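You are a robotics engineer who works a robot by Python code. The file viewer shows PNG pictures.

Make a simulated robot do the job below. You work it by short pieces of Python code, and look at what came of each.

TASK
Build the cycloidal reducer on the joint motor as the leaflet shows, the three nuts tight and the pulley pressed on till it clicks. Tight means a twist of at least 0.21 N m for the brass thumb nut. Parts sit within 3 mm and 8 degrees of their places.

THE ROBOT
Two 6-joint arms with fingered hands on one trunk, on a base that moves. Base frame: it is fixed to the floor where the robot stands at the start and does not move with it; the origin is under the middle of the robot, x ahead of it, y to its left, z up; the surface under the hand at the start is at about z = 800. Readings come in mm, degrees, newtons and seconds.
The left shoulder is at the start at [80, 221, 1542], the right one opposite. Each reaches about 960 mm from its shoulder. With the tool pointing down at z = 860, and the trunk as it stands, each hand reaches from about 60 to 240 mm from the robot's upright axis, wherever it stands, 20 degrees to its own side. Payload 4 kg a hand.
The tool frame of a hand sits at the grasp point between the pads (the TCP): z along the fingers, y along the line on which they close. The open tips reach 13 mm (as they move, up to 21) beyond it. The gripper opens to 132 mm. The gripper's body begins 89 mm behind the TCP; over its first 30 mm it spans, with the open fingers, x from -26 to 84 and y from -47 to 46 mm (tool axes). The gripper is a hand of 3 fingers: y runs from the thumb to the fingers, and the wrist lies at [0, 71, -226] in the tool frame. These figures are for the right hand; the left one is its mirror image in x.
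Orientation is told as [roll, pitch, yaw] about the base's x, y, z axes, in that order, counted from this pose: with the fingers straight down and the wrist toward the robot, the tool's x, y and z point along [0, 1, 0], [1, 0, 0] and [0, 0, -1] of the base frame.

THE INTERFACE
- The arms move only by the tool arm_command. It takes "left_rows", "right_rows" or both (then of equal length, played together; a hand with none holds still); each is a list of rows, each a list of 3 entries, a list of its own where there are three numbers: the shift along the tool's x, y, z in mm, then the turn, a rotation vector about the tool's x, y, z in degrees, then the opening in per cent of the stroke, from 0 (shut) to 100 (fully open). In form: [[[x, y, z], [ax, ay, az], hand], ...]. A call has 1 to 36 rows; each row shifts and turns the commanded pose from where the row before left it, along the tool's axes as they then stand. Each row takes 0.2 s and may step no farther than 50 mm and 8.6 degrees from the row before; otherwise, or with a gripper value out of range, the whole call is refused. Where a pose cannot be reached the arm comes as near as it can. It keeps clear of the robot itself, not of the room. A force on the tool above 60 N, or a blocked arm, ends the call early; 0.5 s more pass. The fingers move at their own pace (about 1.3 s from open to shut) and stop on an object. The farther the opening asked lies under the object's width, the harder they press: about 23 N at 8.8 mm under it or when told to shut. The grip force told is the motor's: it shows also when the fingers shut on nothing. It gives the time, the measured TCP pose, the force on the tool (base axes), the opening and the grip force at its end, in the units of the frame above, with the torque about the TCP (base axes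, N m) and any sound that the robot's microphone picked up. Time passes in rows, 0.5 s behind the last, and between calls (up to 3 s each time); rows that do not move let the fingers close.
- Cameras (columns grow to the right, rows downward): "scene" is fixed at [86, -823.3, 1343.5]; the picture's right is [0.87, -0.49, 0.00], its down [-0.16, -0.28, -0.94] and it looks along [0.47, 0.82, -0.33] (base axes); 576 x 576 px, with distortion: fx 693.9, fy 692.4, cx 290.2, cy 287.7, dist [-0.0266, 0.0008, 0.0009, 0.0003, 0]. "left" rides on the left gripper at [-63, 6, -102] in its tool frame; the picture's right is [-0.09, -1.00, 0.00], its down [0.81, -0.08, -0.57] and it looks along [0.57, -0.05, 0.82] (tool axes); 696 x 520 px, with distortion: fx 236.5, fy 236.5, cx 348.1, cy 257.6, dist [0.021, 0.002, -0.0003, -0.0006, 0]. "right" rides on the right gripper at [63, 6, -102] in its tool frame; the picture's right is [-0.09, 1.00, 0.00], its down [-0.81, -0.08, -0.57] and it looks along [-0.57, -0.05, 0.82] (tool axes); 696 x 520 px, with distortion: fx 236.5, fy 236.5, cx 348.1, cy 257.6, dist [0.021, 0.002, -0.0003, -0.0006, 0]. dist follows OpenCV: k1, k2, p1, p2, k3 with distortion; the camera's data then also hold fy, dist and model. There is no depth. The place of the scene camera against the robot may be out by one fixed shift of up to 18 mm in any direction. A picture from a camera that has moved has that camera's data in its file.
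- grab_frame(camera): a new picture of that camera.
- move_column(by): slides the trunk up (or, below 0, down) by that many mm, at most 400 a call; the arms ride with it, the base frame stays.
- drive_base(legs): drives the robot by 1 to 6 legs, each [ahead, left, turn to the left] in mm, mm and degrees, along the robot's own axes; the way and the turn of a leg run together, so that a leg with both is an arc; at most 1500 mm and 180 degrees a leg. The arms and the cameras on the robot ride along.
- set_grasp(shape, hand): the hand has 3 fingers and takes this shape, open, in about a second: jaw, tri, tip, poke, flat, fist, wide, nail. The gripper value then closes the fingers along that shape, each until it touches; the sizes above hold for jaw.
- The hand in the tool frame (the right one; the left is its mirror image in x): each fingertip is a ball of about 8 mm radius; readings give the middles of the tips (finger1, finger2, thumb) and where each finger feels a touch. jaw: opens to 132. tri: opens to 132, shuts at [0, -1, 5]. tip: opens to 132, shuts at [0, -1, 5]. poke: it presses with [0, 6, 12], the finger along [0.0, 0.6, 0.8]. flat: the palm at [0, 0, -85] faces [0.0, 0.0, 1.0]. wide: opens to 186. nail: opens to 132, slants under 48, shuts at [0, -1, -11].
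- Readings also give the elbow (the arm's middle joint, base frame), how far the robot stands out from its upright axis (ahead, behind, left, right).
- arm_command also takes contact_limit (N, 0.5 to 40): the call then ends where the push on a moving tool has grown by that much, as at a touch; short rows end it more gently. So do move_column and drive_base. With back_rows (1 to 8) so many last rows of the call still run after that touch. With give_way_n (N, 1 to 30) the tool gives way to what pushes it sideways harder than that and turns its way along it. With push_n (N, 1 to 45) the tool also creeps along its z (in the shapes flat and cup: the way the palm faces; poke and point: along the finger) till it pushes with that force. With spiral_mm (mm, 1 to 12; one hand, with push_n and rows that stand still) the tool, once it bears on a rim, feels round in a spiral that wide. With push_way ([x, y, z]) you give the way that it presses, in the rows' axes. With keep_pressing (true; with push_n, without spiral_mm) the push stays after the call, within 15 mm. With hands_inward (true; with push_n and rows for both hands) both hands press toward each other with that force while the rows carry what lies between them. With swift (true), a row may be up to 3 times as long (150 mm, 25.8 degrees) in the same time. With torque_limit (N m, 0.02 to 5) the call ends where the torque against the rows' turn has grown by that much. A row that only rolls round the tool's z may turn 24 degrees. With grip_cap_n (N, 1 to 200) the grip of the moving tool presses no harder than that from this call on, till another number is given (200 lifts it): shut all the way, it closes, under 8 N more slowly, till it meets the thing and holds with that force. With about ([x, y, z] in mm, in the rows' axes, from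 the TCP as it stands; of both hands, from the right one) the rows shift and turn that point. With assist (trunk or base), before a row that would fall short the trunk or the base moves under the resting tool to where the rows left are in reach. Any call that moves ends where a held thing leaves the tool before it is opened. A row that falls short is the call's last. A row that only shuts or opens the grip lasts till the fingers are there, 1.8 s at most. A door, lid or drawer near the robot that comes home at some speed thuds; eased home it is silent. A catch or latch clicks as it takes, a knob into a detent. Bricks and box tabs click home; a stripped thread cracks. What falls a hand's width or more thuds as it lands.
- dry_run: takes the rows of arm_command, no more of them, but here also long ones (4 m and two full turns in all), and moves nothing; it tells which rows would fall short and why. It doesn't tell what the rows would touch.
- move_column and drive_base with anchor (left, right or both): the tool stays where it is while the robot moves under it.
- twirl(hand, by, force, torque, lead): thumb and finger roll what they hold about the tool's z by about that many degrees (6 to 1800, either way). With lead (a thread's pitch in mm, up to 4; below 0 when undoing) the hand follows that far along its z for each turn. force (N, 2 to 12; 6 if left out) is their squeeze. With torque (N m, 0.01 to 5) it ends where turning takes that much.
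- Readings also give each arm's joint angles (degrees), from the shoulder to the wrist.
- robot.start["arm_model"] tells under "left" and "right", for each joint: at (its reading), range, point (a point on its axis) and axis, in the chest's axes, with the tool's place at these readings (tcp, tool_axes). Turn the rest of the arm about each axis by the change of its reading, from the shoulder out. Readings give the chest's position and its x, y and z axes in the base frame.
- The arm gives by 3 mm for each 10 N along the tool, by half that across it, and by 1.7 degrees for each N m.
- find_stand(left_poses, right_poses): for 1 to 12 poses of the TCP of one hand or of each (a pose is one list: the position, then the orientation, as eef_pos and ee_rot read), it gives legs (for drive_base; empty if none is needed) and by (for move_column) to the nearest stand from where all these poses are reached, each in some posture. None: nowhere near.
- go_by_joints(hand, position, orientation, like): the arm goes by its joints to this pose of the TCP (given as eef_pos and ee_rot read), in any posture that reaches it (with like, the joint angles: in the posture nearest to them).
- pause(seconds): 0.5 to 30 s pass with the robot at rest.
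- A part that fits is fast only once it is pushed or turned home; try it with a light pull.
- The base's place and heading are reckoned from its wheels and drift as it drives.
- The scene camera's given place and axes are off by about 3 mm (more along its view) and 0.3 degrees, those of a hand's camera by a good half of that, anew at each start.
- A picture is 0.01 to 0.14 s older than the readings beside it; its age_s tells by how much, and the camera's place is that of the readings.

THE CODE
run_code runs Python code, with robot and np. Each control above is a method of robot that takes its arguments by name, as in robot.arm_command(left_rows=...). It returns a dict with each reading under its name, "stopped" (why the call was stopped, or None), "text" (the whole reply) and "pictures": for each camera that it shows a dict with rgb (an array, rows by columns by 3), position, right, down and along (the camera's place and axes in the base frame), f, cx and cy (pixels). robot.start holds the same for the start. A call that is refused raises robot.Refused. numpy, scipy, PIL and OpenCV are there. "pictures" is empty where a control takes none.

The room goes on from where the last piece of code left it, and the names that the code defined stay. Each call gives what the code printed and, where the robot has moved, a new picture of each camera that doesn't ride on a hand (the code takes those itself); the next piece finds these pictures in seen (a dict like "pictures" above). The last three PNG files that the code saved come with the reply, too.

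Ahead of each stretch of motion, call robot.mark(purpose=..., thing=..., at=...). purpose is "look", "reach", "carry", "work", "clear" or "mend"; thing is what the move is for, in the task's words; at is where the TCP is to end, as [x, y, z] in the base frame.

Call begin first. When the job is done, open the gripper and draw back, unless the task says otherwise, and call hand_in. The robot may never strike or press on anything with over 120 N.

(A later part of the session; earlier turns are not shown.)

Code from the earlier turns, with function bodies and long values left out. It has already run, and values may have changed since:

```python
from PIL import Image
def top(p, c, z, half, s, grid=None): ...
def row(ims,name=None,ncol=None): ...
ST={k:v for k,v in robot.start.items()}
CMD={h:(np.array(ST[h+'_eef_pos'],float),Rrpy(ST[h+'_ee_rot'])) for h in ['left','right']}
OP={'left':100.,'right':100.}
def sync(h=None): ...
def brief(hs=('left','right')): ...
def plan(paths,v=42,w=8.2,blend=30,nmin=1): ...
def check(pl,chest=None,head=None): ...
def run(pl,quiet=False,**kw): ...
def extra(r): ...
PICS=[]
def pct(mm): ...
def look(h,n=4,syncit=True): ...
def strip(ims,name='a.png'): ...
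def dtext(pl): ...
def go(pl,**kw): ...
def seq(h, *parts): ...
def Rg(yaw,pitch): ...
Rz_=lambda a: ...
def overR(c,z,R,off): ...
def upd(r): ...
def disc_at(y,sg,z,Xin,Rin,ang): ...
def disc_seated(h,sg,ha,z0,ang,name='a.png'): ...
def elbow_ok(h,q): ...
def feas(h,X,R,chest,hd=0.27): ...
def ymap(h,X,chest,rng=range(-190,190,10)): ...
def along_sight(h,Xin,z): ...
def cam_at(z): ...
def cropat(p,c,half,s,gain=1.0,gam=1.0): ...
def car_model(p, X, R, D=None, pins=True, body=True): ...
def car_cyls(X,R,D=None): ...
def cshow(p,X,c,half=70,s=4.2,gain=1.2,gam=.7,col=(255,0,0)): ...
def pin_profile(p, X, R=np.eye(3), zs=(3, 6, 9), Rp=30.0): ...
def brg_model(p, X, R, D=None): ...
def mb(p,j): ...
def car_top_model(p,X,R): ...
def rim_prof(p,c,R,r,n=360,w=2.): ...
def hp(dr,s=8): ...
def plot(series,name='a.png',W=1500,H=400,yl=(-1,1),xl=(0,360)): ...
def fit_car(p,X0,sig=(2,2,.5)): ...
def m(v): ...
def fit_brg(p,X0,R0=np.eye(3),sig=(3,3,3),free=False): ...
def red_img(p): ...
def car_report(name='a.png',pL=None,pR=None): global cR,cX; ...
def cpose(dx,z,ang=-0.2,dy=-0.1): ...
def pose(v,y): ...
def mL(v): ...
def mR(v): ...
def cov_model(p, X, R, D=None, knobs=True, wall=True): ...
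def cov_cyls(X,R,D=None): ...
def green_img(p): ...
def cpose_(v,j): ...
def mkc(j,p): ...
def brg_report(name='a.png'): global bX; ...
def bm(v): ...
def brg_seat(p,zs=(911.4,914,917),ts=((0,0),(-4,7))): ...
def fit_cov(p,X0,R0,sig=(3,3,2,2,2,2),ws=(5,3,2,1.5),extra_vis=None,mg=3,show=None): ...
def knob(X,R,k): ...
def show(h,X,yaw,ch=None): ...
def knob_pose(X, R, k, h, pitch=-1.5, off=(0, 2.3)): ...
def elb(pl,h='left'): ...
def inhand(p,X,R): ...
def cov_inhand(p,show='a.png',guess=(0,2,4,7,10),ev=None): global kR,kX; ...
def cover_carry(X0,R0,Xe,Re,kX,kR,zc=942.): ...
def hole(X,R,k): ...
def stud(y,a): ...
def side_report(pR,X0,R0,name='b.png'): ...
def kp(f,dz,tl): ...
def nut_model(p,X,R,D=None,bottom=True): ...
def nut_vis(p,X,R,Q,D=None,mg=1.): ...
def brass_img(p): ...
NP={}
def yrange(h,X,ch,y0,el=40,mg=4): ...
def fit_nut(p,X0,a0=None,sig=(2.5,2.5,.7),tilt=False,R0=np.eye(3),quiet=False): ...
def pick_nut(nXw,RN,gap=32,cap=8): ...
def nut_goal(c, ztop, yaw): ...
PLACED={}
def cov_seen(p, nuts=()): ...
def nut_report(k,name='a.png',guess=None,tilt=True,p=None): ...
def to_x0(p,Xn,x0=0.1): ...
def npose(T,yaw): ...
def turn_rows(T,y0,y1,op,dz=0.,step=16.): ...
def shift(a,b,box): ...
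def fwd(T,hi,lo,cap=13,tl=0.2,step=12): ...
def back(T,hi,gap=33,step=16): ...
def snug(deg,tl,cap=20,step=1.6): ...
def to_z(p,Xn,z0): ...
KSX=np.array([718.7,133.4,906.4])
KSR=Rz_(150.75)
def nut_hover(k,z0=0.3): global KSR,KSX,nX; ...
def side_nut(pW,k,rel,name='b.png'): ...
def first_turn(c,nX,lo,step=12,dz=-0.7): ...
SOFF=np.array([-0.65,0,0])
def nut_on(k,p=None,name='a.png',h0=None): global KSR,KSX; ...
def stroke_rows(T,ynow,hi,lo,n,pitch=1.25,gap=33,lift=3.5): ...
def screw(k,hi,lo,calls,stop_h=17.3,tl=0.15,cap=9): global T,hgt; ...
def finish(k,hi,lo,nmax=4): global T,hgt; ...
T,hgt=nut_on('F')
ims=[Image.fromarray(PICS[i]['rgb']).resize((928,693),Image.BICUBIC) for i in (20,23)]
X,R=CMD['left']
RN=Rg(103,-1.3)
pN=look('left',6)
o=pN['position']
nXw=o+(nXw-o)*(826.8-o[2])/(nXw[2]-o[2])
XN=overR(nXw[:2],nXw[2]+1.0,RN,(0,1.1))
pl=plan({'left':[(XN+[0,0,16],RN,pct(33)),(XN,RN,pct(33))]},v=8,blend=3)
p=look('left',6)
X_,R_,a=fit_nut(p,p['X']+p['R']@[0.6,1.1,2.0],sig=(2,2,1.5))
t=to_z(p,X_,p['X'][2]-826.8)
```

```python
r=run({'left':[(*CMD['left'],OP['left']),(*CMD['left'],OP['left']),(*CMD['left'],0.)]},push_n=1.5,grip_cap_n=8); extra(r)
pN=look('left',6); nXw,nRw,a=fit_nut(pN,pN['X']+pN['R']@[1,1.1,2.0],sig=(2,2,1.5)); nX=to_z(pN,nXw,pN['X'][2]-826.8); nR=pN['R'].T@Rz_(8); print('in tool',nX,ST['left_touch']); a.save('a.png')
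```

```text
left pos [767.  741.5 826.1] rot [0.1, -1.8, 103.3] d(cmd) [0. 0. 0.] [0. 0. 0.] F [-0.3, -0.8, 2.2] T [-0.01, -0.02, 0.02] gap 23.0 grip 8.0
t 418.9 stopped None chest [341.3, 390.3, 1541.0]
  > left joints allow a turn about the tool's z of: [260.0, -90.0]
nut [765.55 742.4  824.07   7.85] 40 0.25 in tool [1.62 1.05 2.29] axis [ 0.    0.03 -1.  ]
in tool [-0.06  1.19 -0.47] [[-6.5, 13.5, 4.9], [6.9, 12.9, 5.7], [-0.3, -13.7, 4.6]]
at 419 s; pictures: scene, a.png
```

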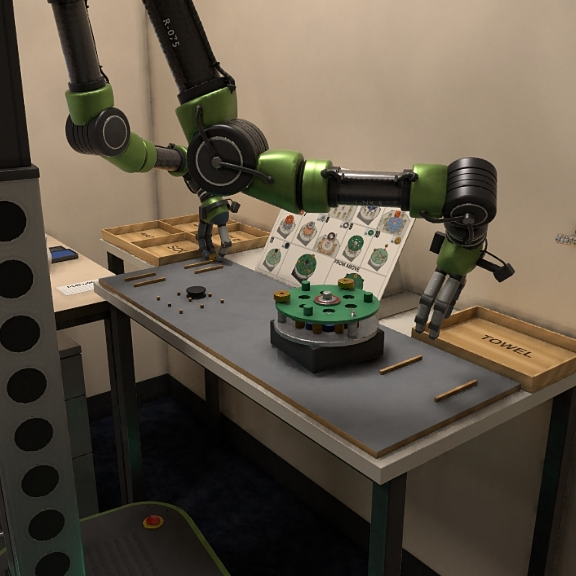

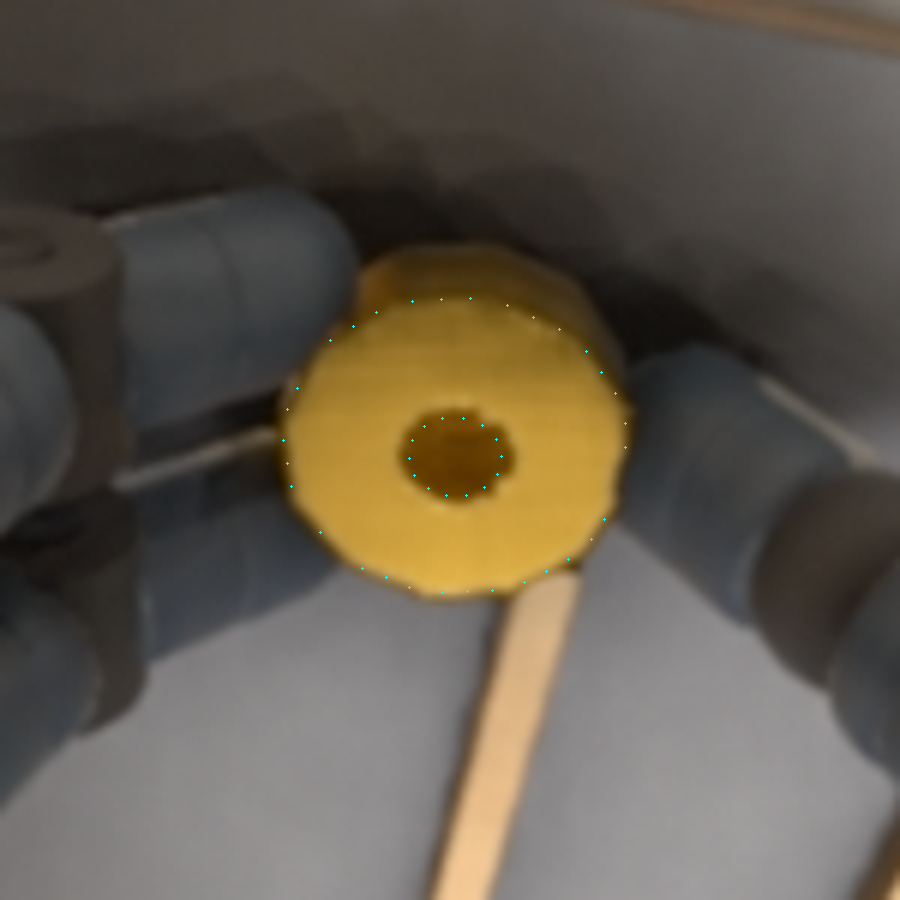

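```python
print(brief('left') if 'brief' in globals() else '')
```

```text
left pos [767.  741.5 826.1] rot [0.1, -1.8, 103.3] d(cmd) [-0.39 -0.18 -0.23] [-0.02  0.01 -0.01] F [-0.3, -0.8, 2.2] T [-0.01, -0.02, 0.02] gap 23.0 grip 8.0
t 418.9 stopped None chest [341.3, 390.3, 1541.0]
None
at 419 s; pictures: none, as the robot has not moved
```

```python
print(ST['text'])
print(KSX,SOFF,PLACED,hole(KSX,KSR,1))
```

```text
time_s: 418.9
left_eef_pos: [767.0, 741.5, 826.1]
left_ee_rot: [0.1, -1.8, 103.3]
left_ft_force: [-0.3, -0.8, 2.2]
left_mean force: [0.02, -0.06, 0.39]
left_wrist_torque: [-0.01, -0.02, 0.02]
left_finger_gap: 23.0
left_gripper_force: 8.0
left_shape: tip
left_fingertips: [[-12.1, 18.1, 5.0], [12.2, 16.9, 5.0], [0.3, -19.6, 3.0]]
left_touch: [[-6.5, 13.5, 4.9], [6.9, 12.9, 5.7], [-0.3, -13.7, 4.6]]
left_joint angles: [29.6, 3.5, 0.0, 73.6, 36.4, -89.7, 69.0]
left_elbow: [467.6, 643.2, 1169.2]
right_eef_pos: [803.1, -59.0, 923.9]
right_ee_rot: [-13.6, -0.9, -150.2]
right_ft_force: [0.7, -0.9, -0.8]
right_mean force: [-0.05, 0.0, 0.08]
right_wrist_torque: [0.02, -0.01, -0.02]
right_finger_gap: 69.9
right_gripper_force: 0.0
right_shape: tip
right_fingertips: [[11.8, 43.5, 4.8], [-12.2, 42.9, 5.0], [-0.4, -42.5, 3.8]]
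right_joint angles: [41.8, 13.5, 0.0, 76.4, 41.0, -88.1, 112.9]
right_elbow: [511.4, 88.5, 1186.1]
left joints allow a turn about the tool's z of: [260.0, -90.0]
trunk travel left (down, up): [-793.0, 47.0]
robot x, y, heading: [334.9, 391.3, 0.3]
stands out: [537.0, 290.0, 477.0, 599.0]
chest position: [341.3, 390.3, 1541.0]
chest axes: [[1.0, 0.0059, -0.0017], [-0.0059, 1.0, 0.0006], [0.0017, -0.0006, 1.0]]
[718.45 134.51 906.4 ] [-0.65  0.    0.  ] {'L': array([650.38, 172.31, 922.76]), 'F': array([785.43, 174.81, 923.29])} [719.53  55.76 906.4 ]
at 419 s; pictures: none, as the robot has not moved
```

```python
from PIL import Image
ps_=robot.grab_frame(camera='scene')
pp=ps_['pictures']['scene'] if 'pictures' in ps_ else ps_
Image.fromarray(pp['rgb']).resize((1152,1152),Image.LANCZOS).save('a.png')
pl_=look('left',3,syncit=False); pr_=look('right',3,syncit=False)
Image.fromarray(np.clip(pl_['rgb'],0,255).astype('uint8')).resize((1044,780),Image.LANCZOS).save('b.png')
Image.fromarray(np.clip(pr_['rgb'],0,255).astype('uint8')).resize((1044,780),Image.LANCZOS).save('c.png')
```

```text
at 419 s; pictures: a.png, b.png, c.png
```

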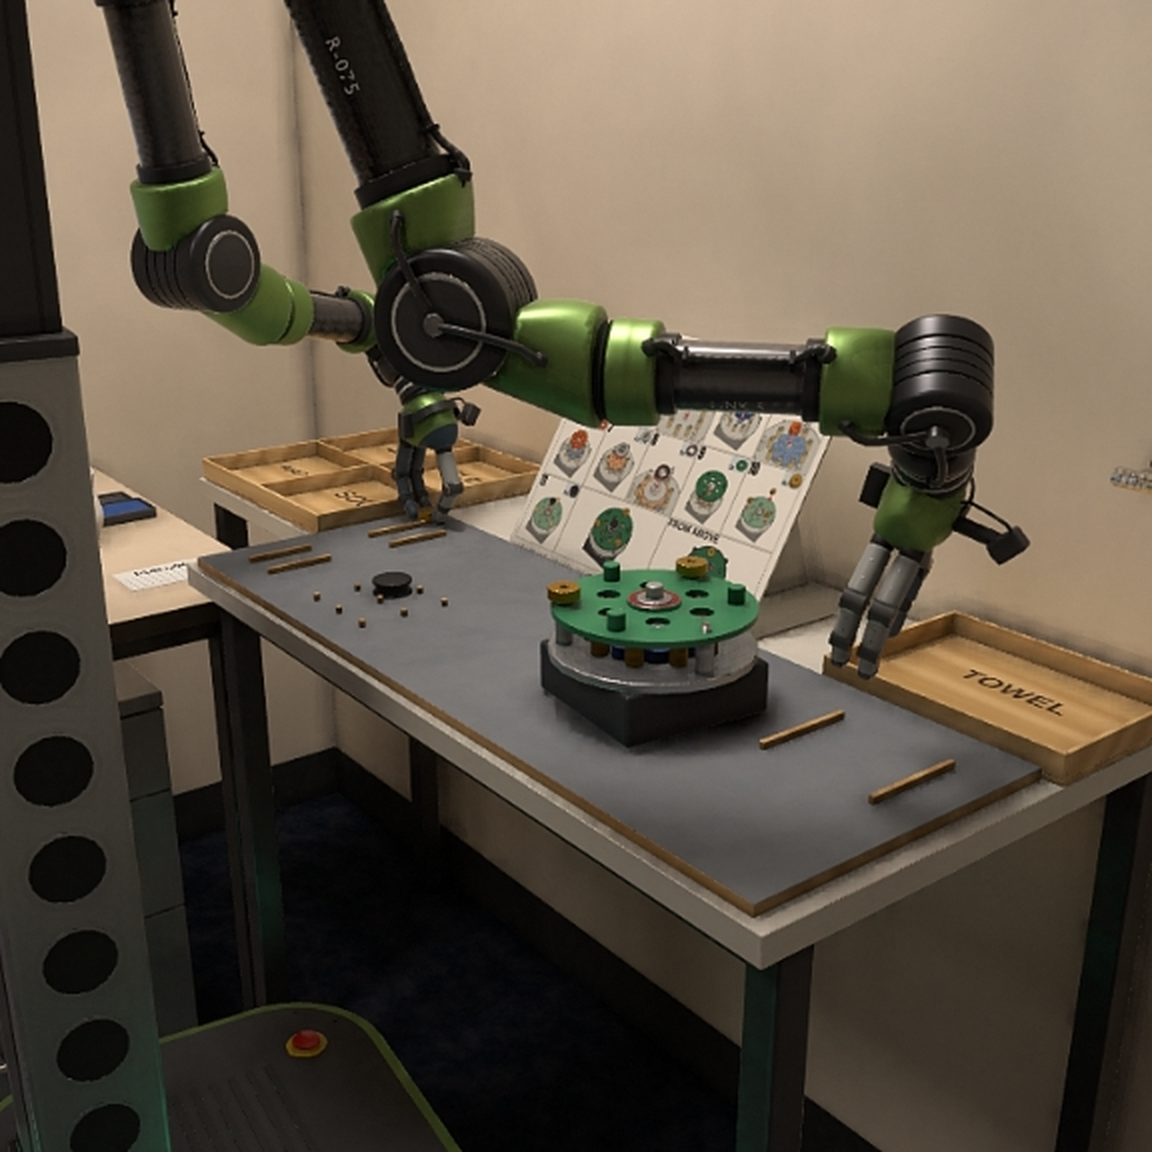

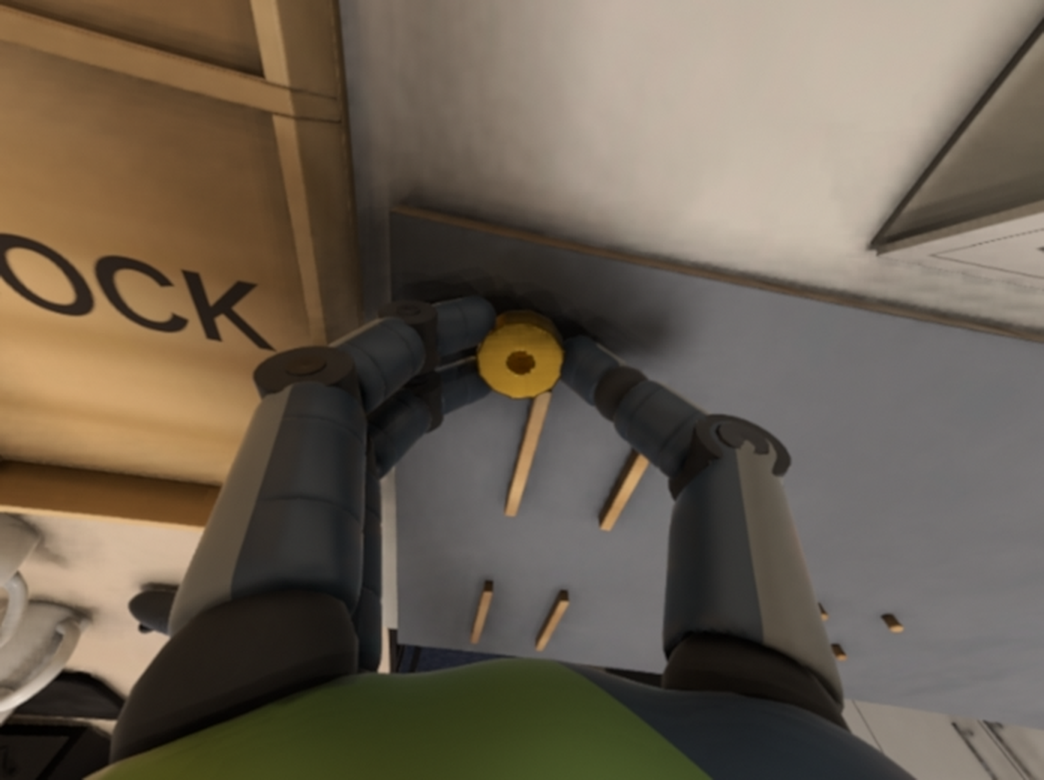

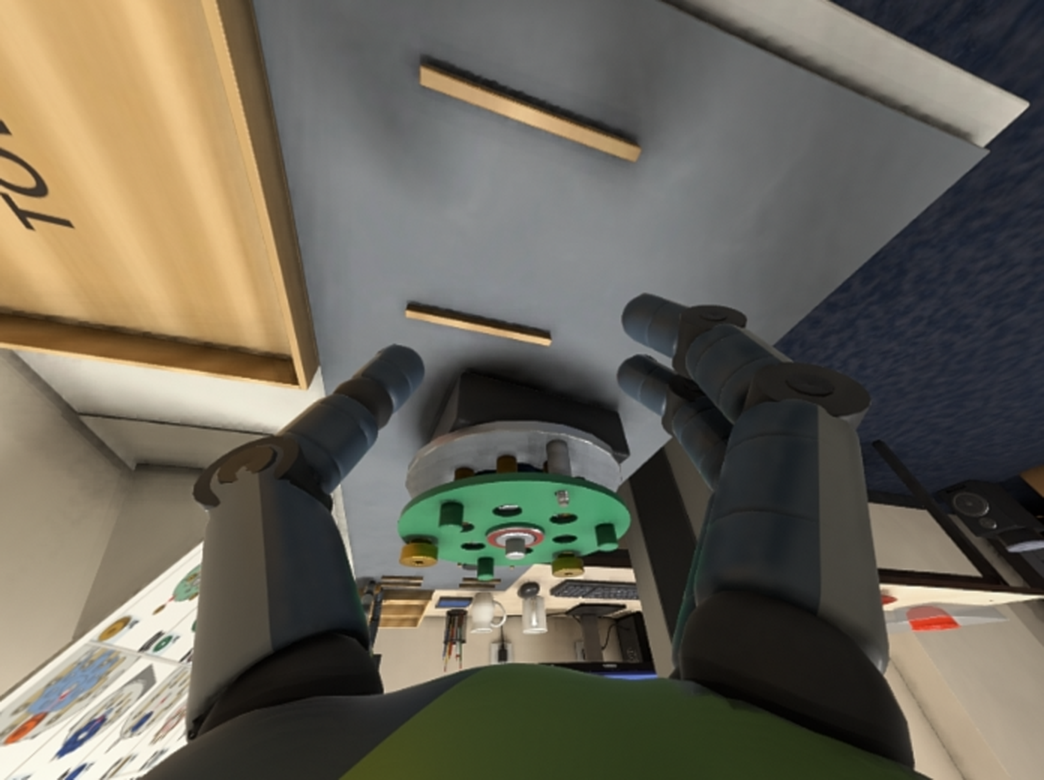

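```python
X,R=CMD['left']
robot.mark(purpose='carry',thing='third brass thumb nut',at=[719,56,933])
pl=plan({'left':[(X+[0,0,30],R,0.),((742,690,950),R,0.)]},v=30,blend=20)
r=go(pl,grip_cap_n=8)
p=look('left',4); Xn,Rn,a=fit_nut(p,p['X']+p['R']@nX,sig=(2,2,1.5),tilt=True); a.save('a.png')
print(to_z(p,Xn,-0.4),ST['left_fingertips'],ST.get('left_touch'))
```

```text
left pos [742.4 690.4 950.3] rot [-0.1, -1.8, 103.4] d(cmd) [0.4 0.4 0.3] [ 0.03 -0.18  0.08] F [-0.3, 0.5, -0.5] T [0.04, 0.01, 0.02] gap 23.0 grip 7.9
t 420.6 stopped None chest [341.3, 390.3, 1541.0]
  > left joints allow a turn about the tool's z of: [20.0, -80.0]
nut [740.71 691.38 948.53   6.72  -0.56  -0.41] 44 0.2 in tool [0.67 1.16 1.18] axis [ 0.    0.04 -1.  ]
[-0.28  1.24 -0.4 ] [[-12.1, 18.1, 5.0], [12.2, 16.9, 5.0], [0.3, -19.6, 3.0]] [[-6.9, 14.2, 4.7], [6.8, 13.6, 5.3], [-0.3, -13.6, 4.8]]
at 421 s; pictures: scene, a.png
```

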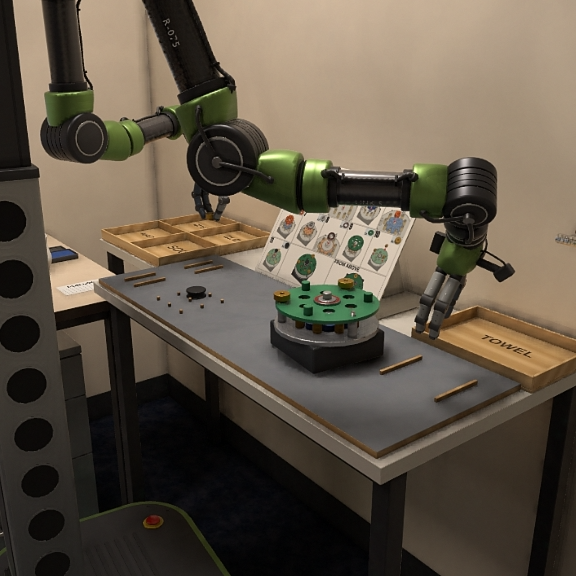

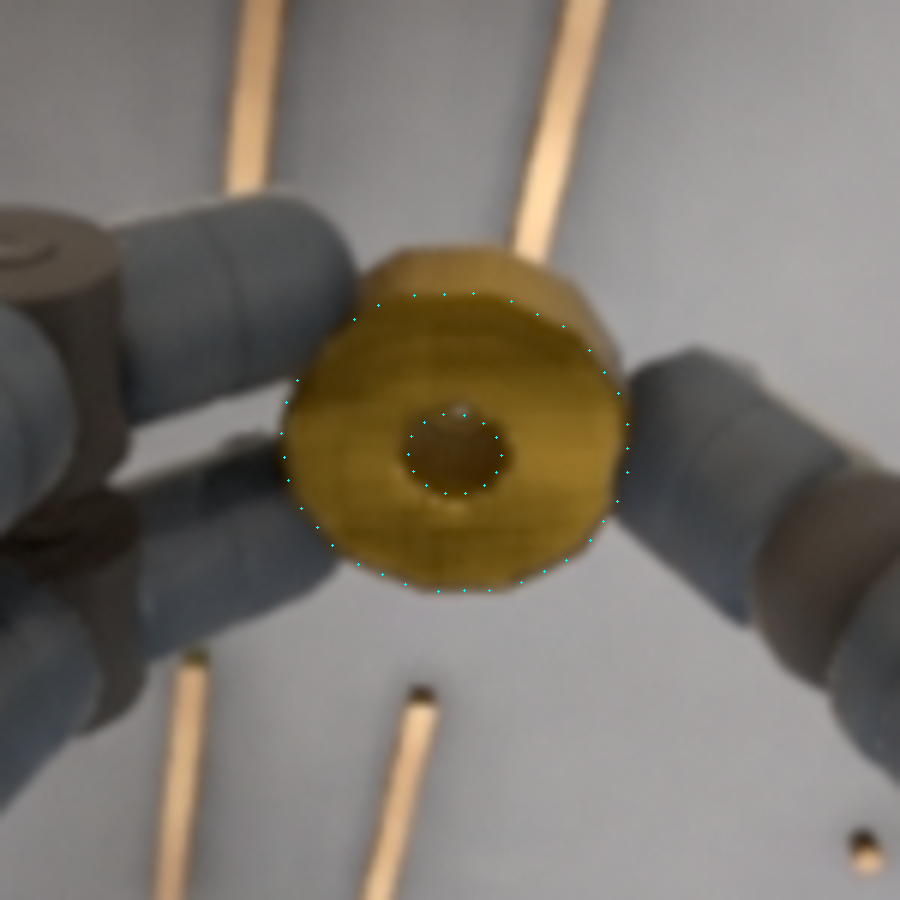

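```python
nX=to_z(p,Xn,-0.4)
robot.mark(purpose='carry',thing='third brass thumb nut',at=[742,610,950])
r=upd(robot.drive_base(legs=[[0,-80,0]])); sync(); brief(['left','right']); extra(r)
pW=look('right',6)
X,R,H,inf,Q=cov_seen(pW,list(PLACED.values())); print(X,H,inf['n'],inf['med'])
cshow(pW,[(Q,(255,0,0))],X,130,8,1.3,.8).save('a.png')
c=hole(KSX,KSR,1)+SOFF
ch=np.array(ST['chest position']); print(yrange('left',[c[0],c[1],930],ch,60))
Xg,Rg_=nut_goal(c,933.5,103)
pl=plan({'left':[((725,250,965),Rg_,0.),(Xg+[0,10,25],Rg_,0.),(Xg,Rg_,0.)]},v=42,blend=25)
check(pl); print(elb(pl)); print(dtext(pl))
```

```text
left pos [742.9 611.5 948.1] rot [0.0, -1.7, 103.2] d(cmd) [0. 0. 0.] [0. 0. 0.] F [0.1, 0.3, -1.8] T [0.0, 0.0, -0.04] gap 23.0 grip 8.0
right pos [ 802.7 -138.4  925.7] rot [-13.6, -0.9, -150.2] d(cmd) [0. 0. 0.] [0. 0. 0.] F [1.3, 0.4, 0.4] T [-0.01, -0.02, -0.01] gap 69.9 grip 0.1
t 422.6 stopped None chest [341.0, 312.0, 1540.0]
[720.34 133.84 906.99] {'L': array([651.65, 172.34, 906.99]), 'R': array([721.35,  55.1 , 906.99]), 'F': array([788.03, 174.09, 906.99])} 227 0.13
[-5, 110]
left 15 margins [13, 17, 22, 26, 30, 34, 37, 39, 34, 29, 25, 22, 19, 18, 19] end q [-55.43  20.24  69.09  16.7  -54.46 152.8 ]
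[101, 90, 85, 87, 92, 99, 105, 111, 116, 120, 126, 133, 144, 152, 155]
every row is in reach
at 423 s; pictures: scene
```

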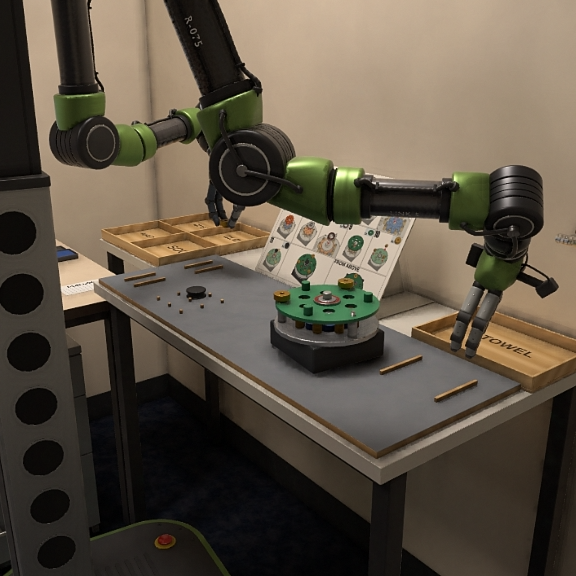

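```python
c=np.array([719.6,55.4,906.4])
Xg,Rg_=nut_goal(c,933.0,103)
pl=plan({'left':[((725,250,965),Rg_,0.),(Xg+[0,10,25],Rg_,0.),(Xg,Rg_,0.)]},v=40,blend=25)
robot.mark(purpose='carry',thing='third brass thumb nut',at=[round(v) for v in Xg])
r=go(pl,grip_cap_n=8)
p,w,H=nut_hover('R',z0=-0.4)
side_nut(look('right',8),'R',w-H)
```

```text
left pos [721.1  52.4 935.6] rot [0.0, -1.8, 103.2] d(cmd) [ 1.5  -1.74  3.04] [ 0.01 -0.09  0.19] F [-0.1, 0.2, -0.2] T [-0.04, -0.03, -0.02] gap 23.0 grip 8.2
t 427.0 stopped None chest [342.1, 309.0, 1540.1]
  > left joints allow a turn about the tool's z of: [100.0, -10.0]
nut [719.94  53.72 933.53   7.34  -0.4   -0.93] 45 0.22 in tool [0.62 1.47 1.58] axis [ 0.01  0.04 -1.  ]
cover [719.38 133.47 906.78] 156 0.18 | nut-hole [-0.51 -1.  ] foot-hole [-0.26 -1.11 11.36] nut top over cover 26.76
in tool [-0.58  1.56 -0.4 ] nut-hole [ 0.64 -0.7 ] top over cover 28.74104877897321 [[-12.1, 18.1, 5.0], [12.2, 16.9, 5.0], [-0.1, -19.3, 3.3]]
[720.16 133.61 906.52] 213 0.13
at 427 s; pictures: scene, a.png, b.png
```

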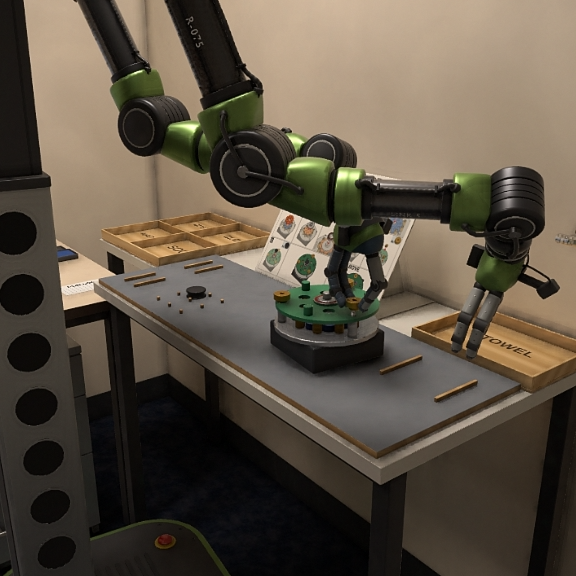

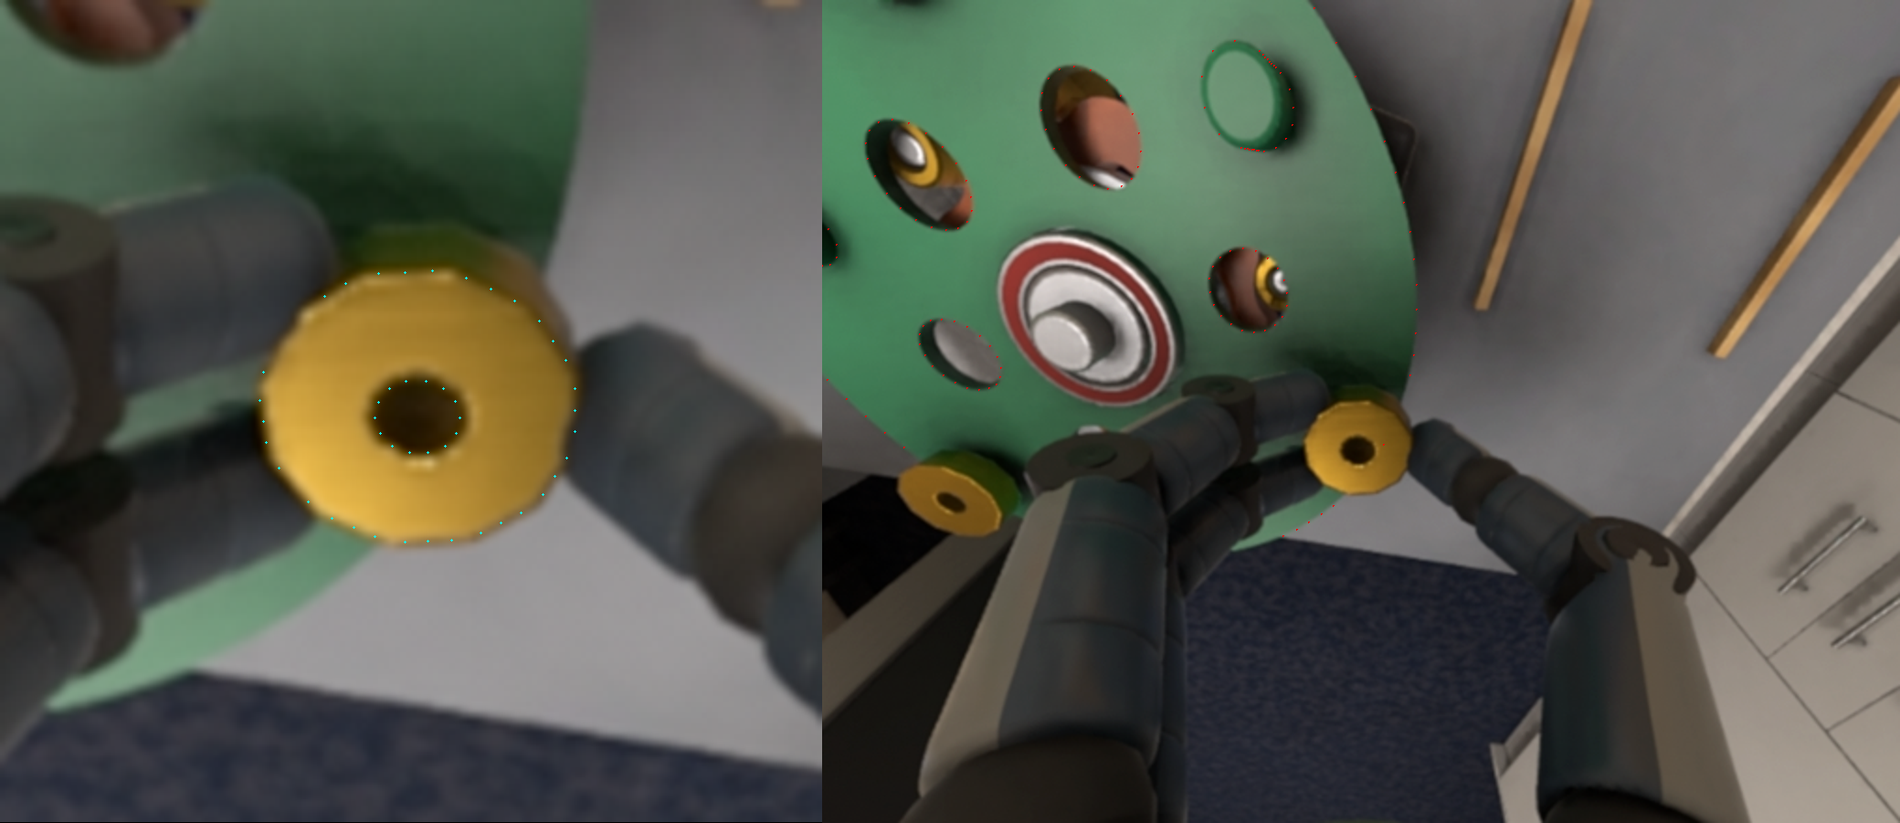

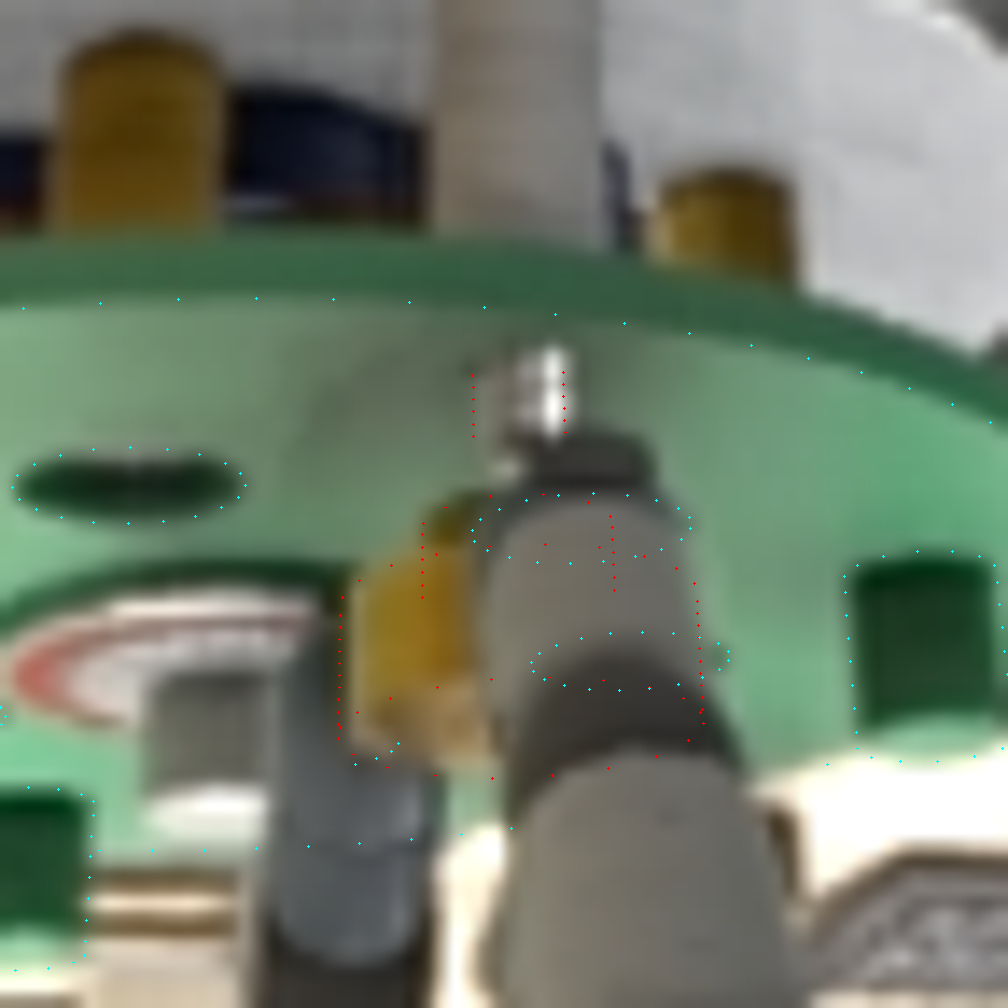

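```python
X,R=CMD['left']; d=np.array([-0.95,0.75,0.])
c=(w+d).copy()
ps=[(X+d*.6+[0,0,-1.5],R,0.),(X+d+[0,0,-3],R,0.),(X+d+[0,0,-4.2],R,0.)]+[(X+d+[0,0,-4.2-.8*i],R,0.) for i in range(1,7)]
robot.mark(purpose='carry',thing='third brass thumb nut',at=[round(v) for v in ps[-1][0]])
r=go({'left':ps},contact_limit=3,grip_cap_n=8)
p,Xn,Rn,H=nut_report('R'); n2=to_z(p,Xn,-0.4); w2=p['X']+p['R']@n2; print(n2,'nut-hole',(w2-H),ST['left_fingertips'])
side_nut(look('right',8),'R',w2-H)
```

```text
left pos [717.   54.3 927.5] rot [0.0, -1.8, 103.2] d(cmd) [0. 0. 0.] [0. 0. 0.] F [1.3, -0.2, 0.9] T [-0.02, -0.01, 0.0] gap 23.1 grip 8.4
t 429.9 stopped stopped in row 9 (left hand): the force on the tool changed by as much as was asked; the commanded pose now lies on the row's line, as far along as the tool got chest [342.4, 308.9, 1540.0]
  > left joints allow a turn about the tool's z of: [100.0, -10.0]
  > stopped in row 9 (left hand): the force on the tool changed by as much as was asked; the commanded pose now lies on the row's line, as far along as the tool got
nut [716.99  55.39 925.6    7.47  -0.1   -0.08] 46 0.25 in tool [0.68 1.28 1.85] axis [ 0.    0.03 -1.  ]
cover [717.88 133.87 906.56] 155 0.23 | nut-hole [-1.96  0.27] foot-hole [-1.93  0.24  3.64] nut top over cover 19.04
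[-0.67  1.38 -0.4 ] nut-hole [-0.65  0.61 21.29] [[-12.1, 18.1, 5.0], [12.2, 16.9, 5.0], [-0.1, -19.3, 3.3]]
[720.2  133.49 906.54] 207 0.14
at 430 s; pictures: scene, a.png, b.png
```

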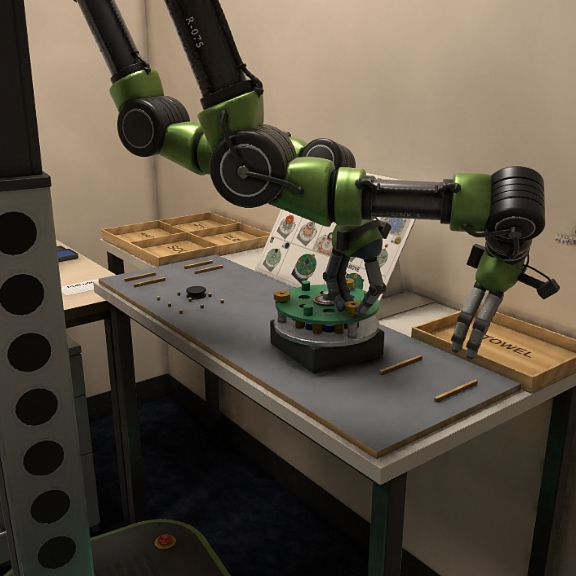

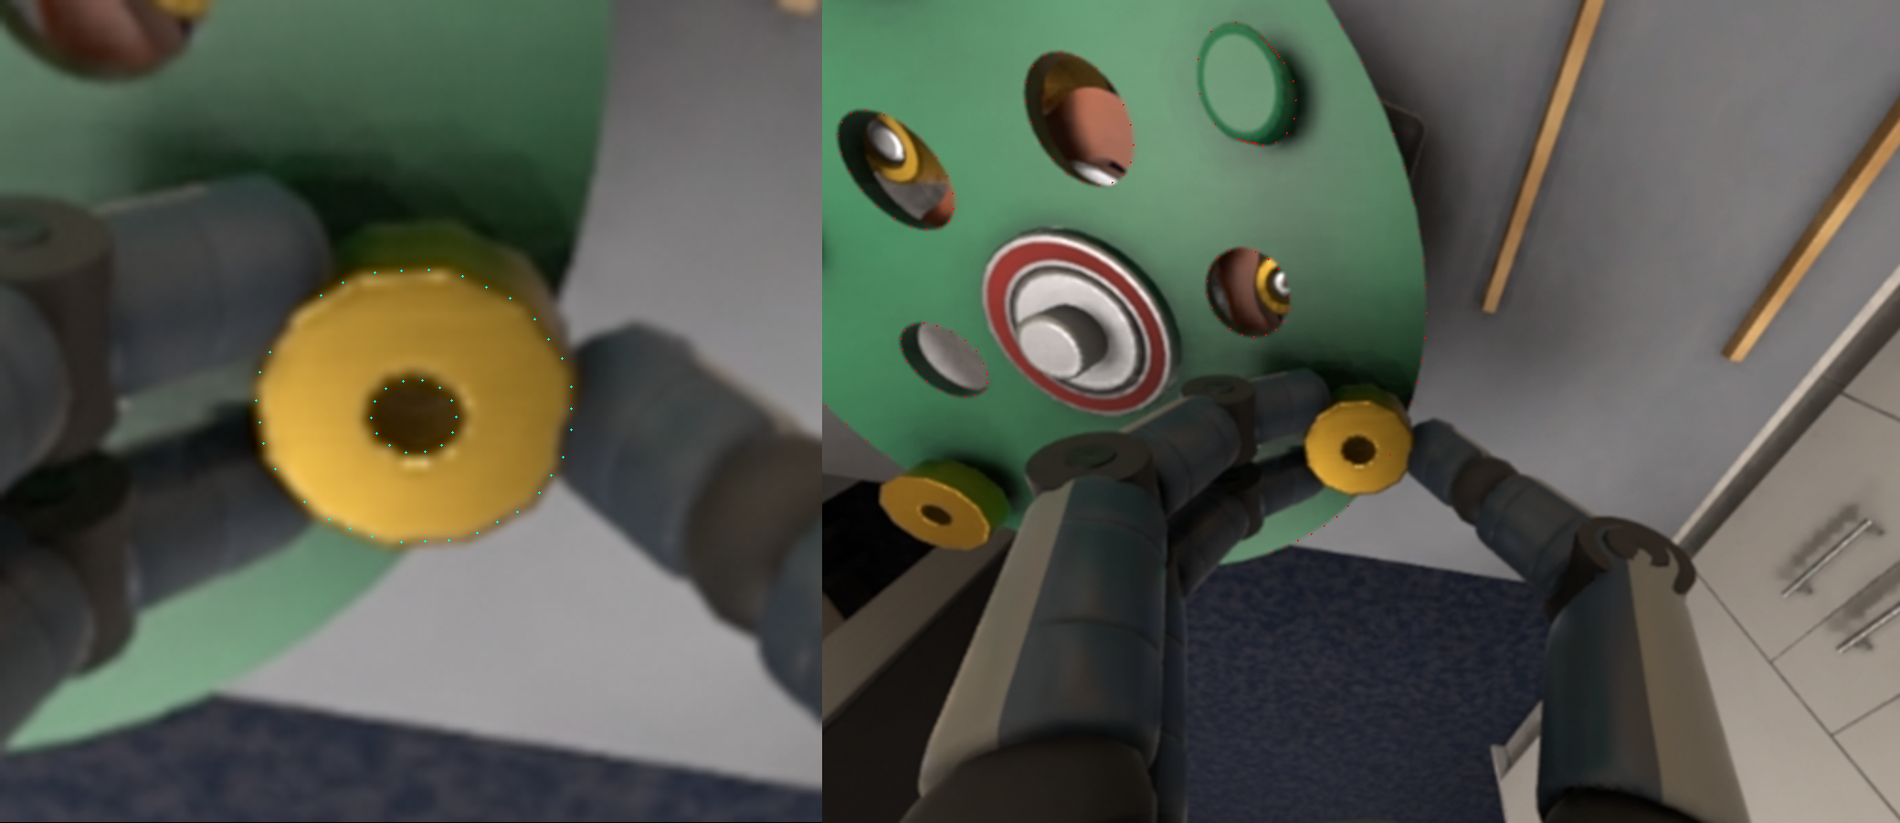

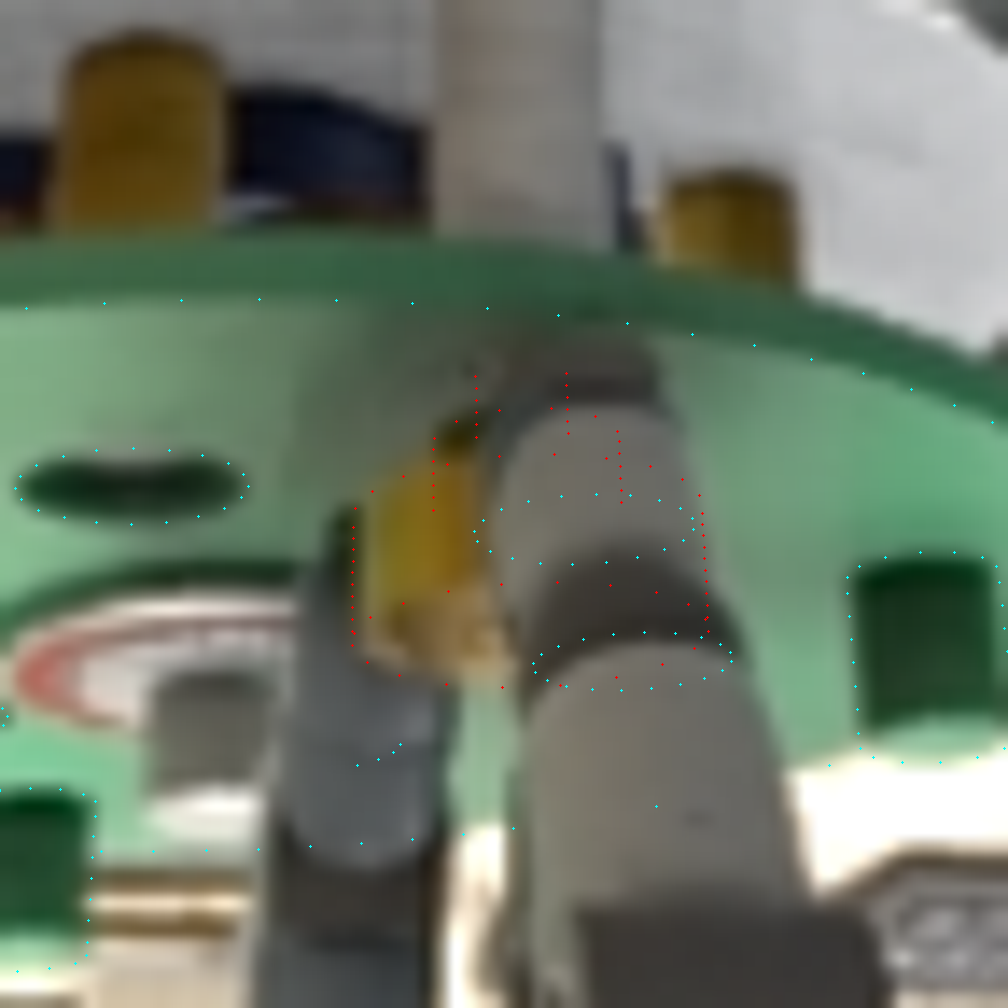

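```python
nX=n2; c=w2+[0.3,-0.45,0]
robot.mark(purpose='work',thing='third brass thumb nut',at=[718,55,927])
r=first_turn(c,nX,2)
hgt=20.8; T,hgt=nut_on('R')
side_nut(look('right',8),'R',T-hole(KSX,KSR,1))
```

```text
left pos [717.3  55.  925.9] rot [-0.2, -1.6, 1.9] d(cmd) [ 0.1  -0.91 -0.81] [-0.17  0.13 -0.1 ] F [0.8, -0.5, 0.3] T [0.01, -0.01, 0.01] gap 32.9 grip 0.1
t 433.5 stopped None chest [342.4, 308.6, 1540.1]
  > left joints allow a turn about the tool's z of: [10.0, -110.0]
nut top [720.39  54.69 927.65] miss [-0.01 -0.  ] top over cover 21.35 angle mod 30 28.5 in tool [-0.68  1.3  -1.86] cover [719.97 133.43 906.3 ] 150.79 151 0.13
[720.43 133.36 906.64] 180 0.21
at 434 s; pictures: scene, a.png, b.png
```

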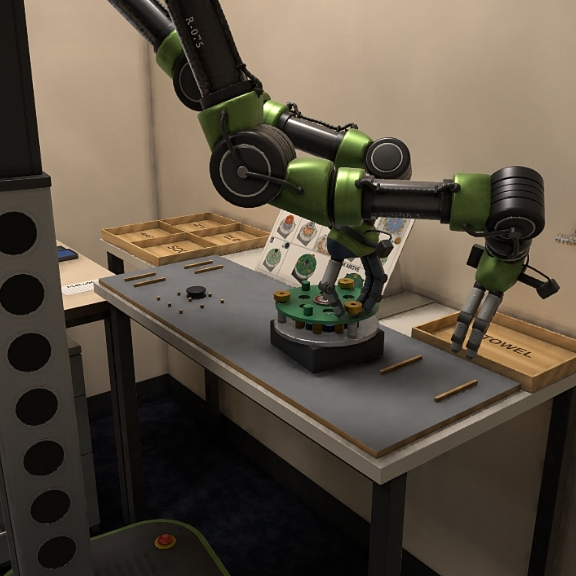

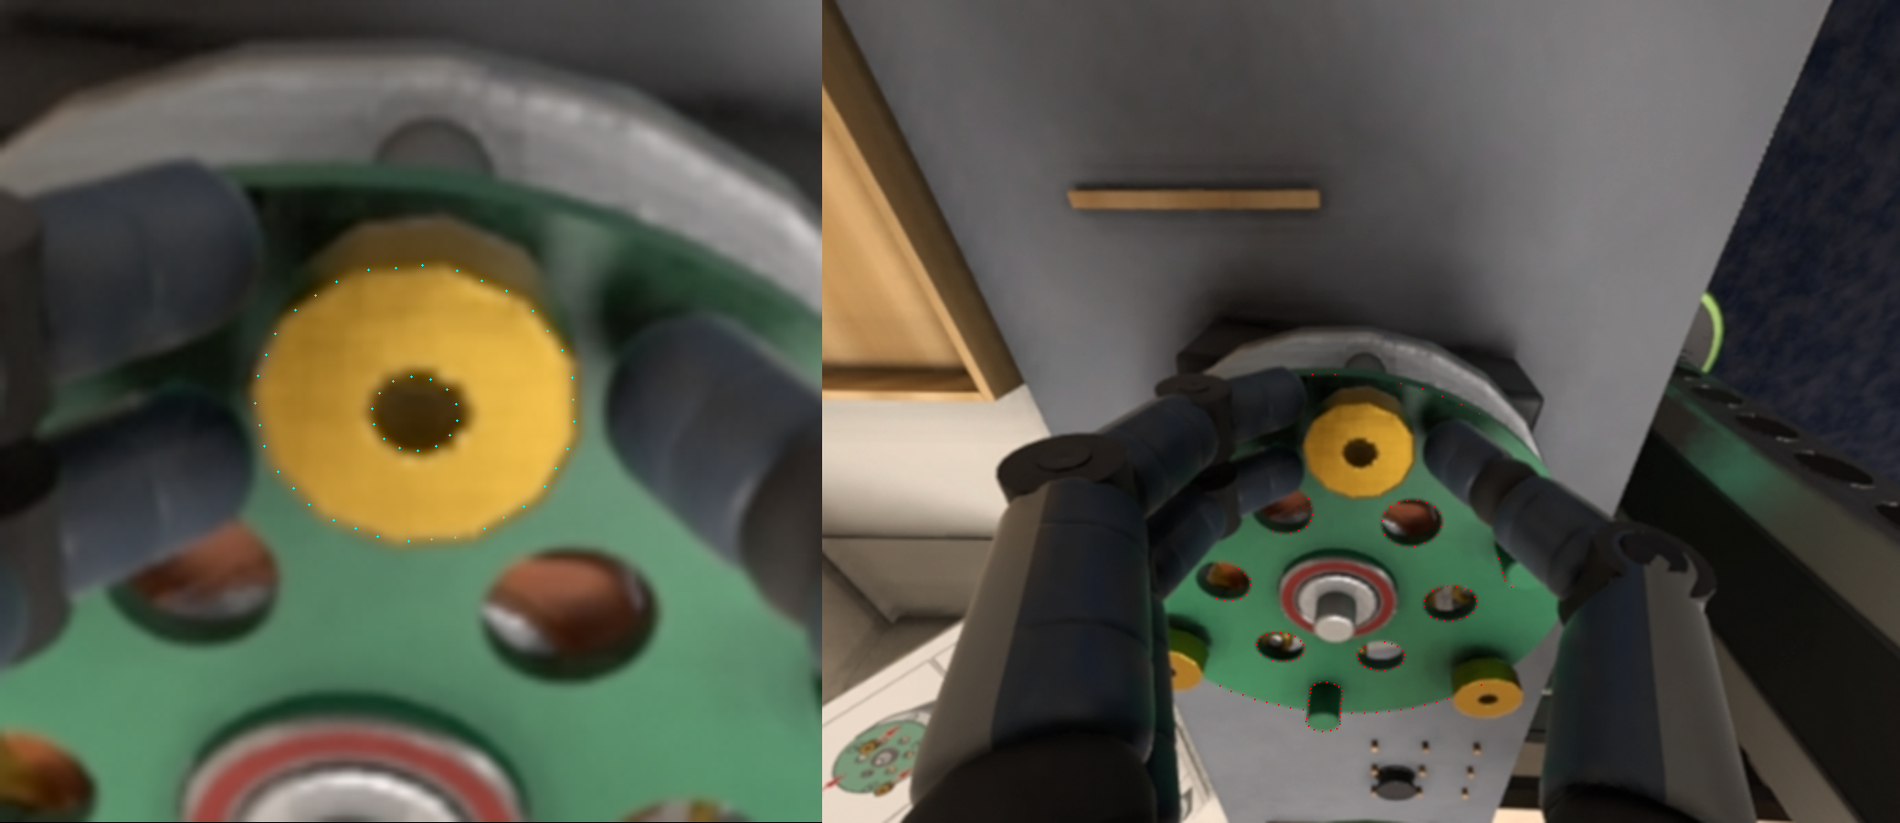

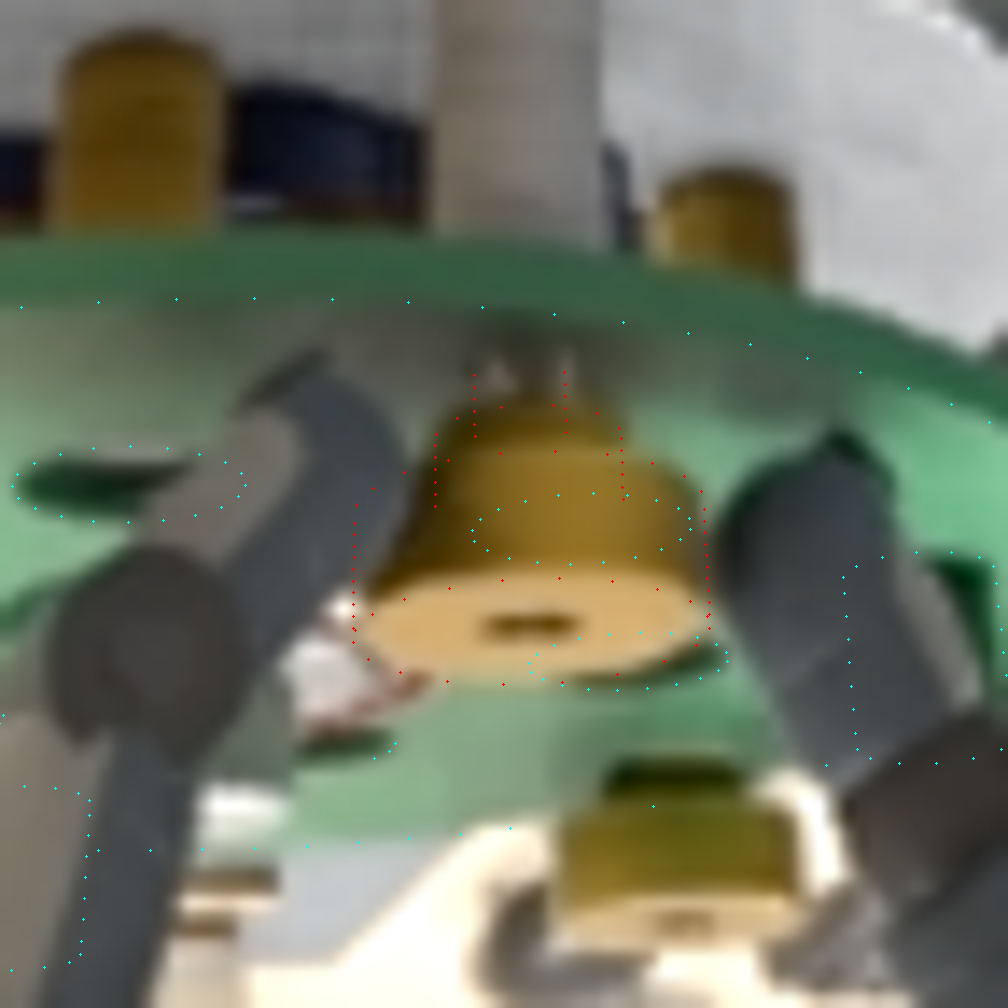

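```python
robot.mark(purpose='work',thing='third brass thumb nut',at=[718,55,924])
T=T-[0,0,0.3]
r=screw('R',106,1,3)
side_nut(look('right',8),'R',T-hole(KSX,KSR,1))
```

```text
left pos [717.3  53.  928.5] rot [0.1, -0.6, 1.2] d(cmd) [-1.88 -1.57  0.49] [0.1 0.  0.2] F [-0.1, -0.2, 1.3] T [-0.01, -0.01, 0.01] gap 31.6 grip 0.0
t 442.2 stopped None chest [342.5, 308.5, 1540.1]
  > left joints allow a turn about the tool's z of: [10.0, -110.0]
nut top [720.53  53.8  927.18] miss [-0.06 -0.  ] top over cover 20.79 angle mod 30 16.2 in tool [1.32 2.26 1.35] cover [720.16 132.55 906.39] 150.79 146 0.12
left pos [717.1  54.8 928.1] rot [0.1, -0.7, 1.1] d(cmd) [-2.22  1.12  0.26] [ 0.1 -0.1  0.1] F [-0.4, -0.3, 0.7] T [-0.02, -0.02, 0.05] gap 32.2 grip 0.2
t 451.4 stopped None chest [342.4, 308.7, 1540.1]
  > left joints allow a turn about the tool's z of: [10.0, -110.0]
nut top [719.45  54.77 926.79] miss [-0.18 -0.01] top over cover 20.06 angle mod 30 24.8 in tool [-0.52  1.22  1.47] cover [719.12 133.52 906.73] 150.84 147 0.12
left pos [718.9  55.2 925.5] rot [0.0, -0.6, 0.9] d(cmd) [ 0.66  0.56 -1.95] [ 0.  -0.  -0.1] F [0.3, 1.1, 0.1] T [-0.03, -0.02, -0.04] gap 33.0 grip 0.1
t 460.8 stopped None chest [342.5, 308.6, 1540.1]
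  > left joints allow a turn about the tool's z of: [10.0, -110.0]
nut top [719.83  55.64 925.87] miss [-0.11 -0.01] top over cover 19.41 angle mod 30 0.6 in tool [ 0.53  0.66 -0.29] cover [719.45 134.39 906.45] 150.83 153 0.13
[720.34 133.36 906.54] 188 0.22
at 461 s; pictures: scene, a.png, b.png
```

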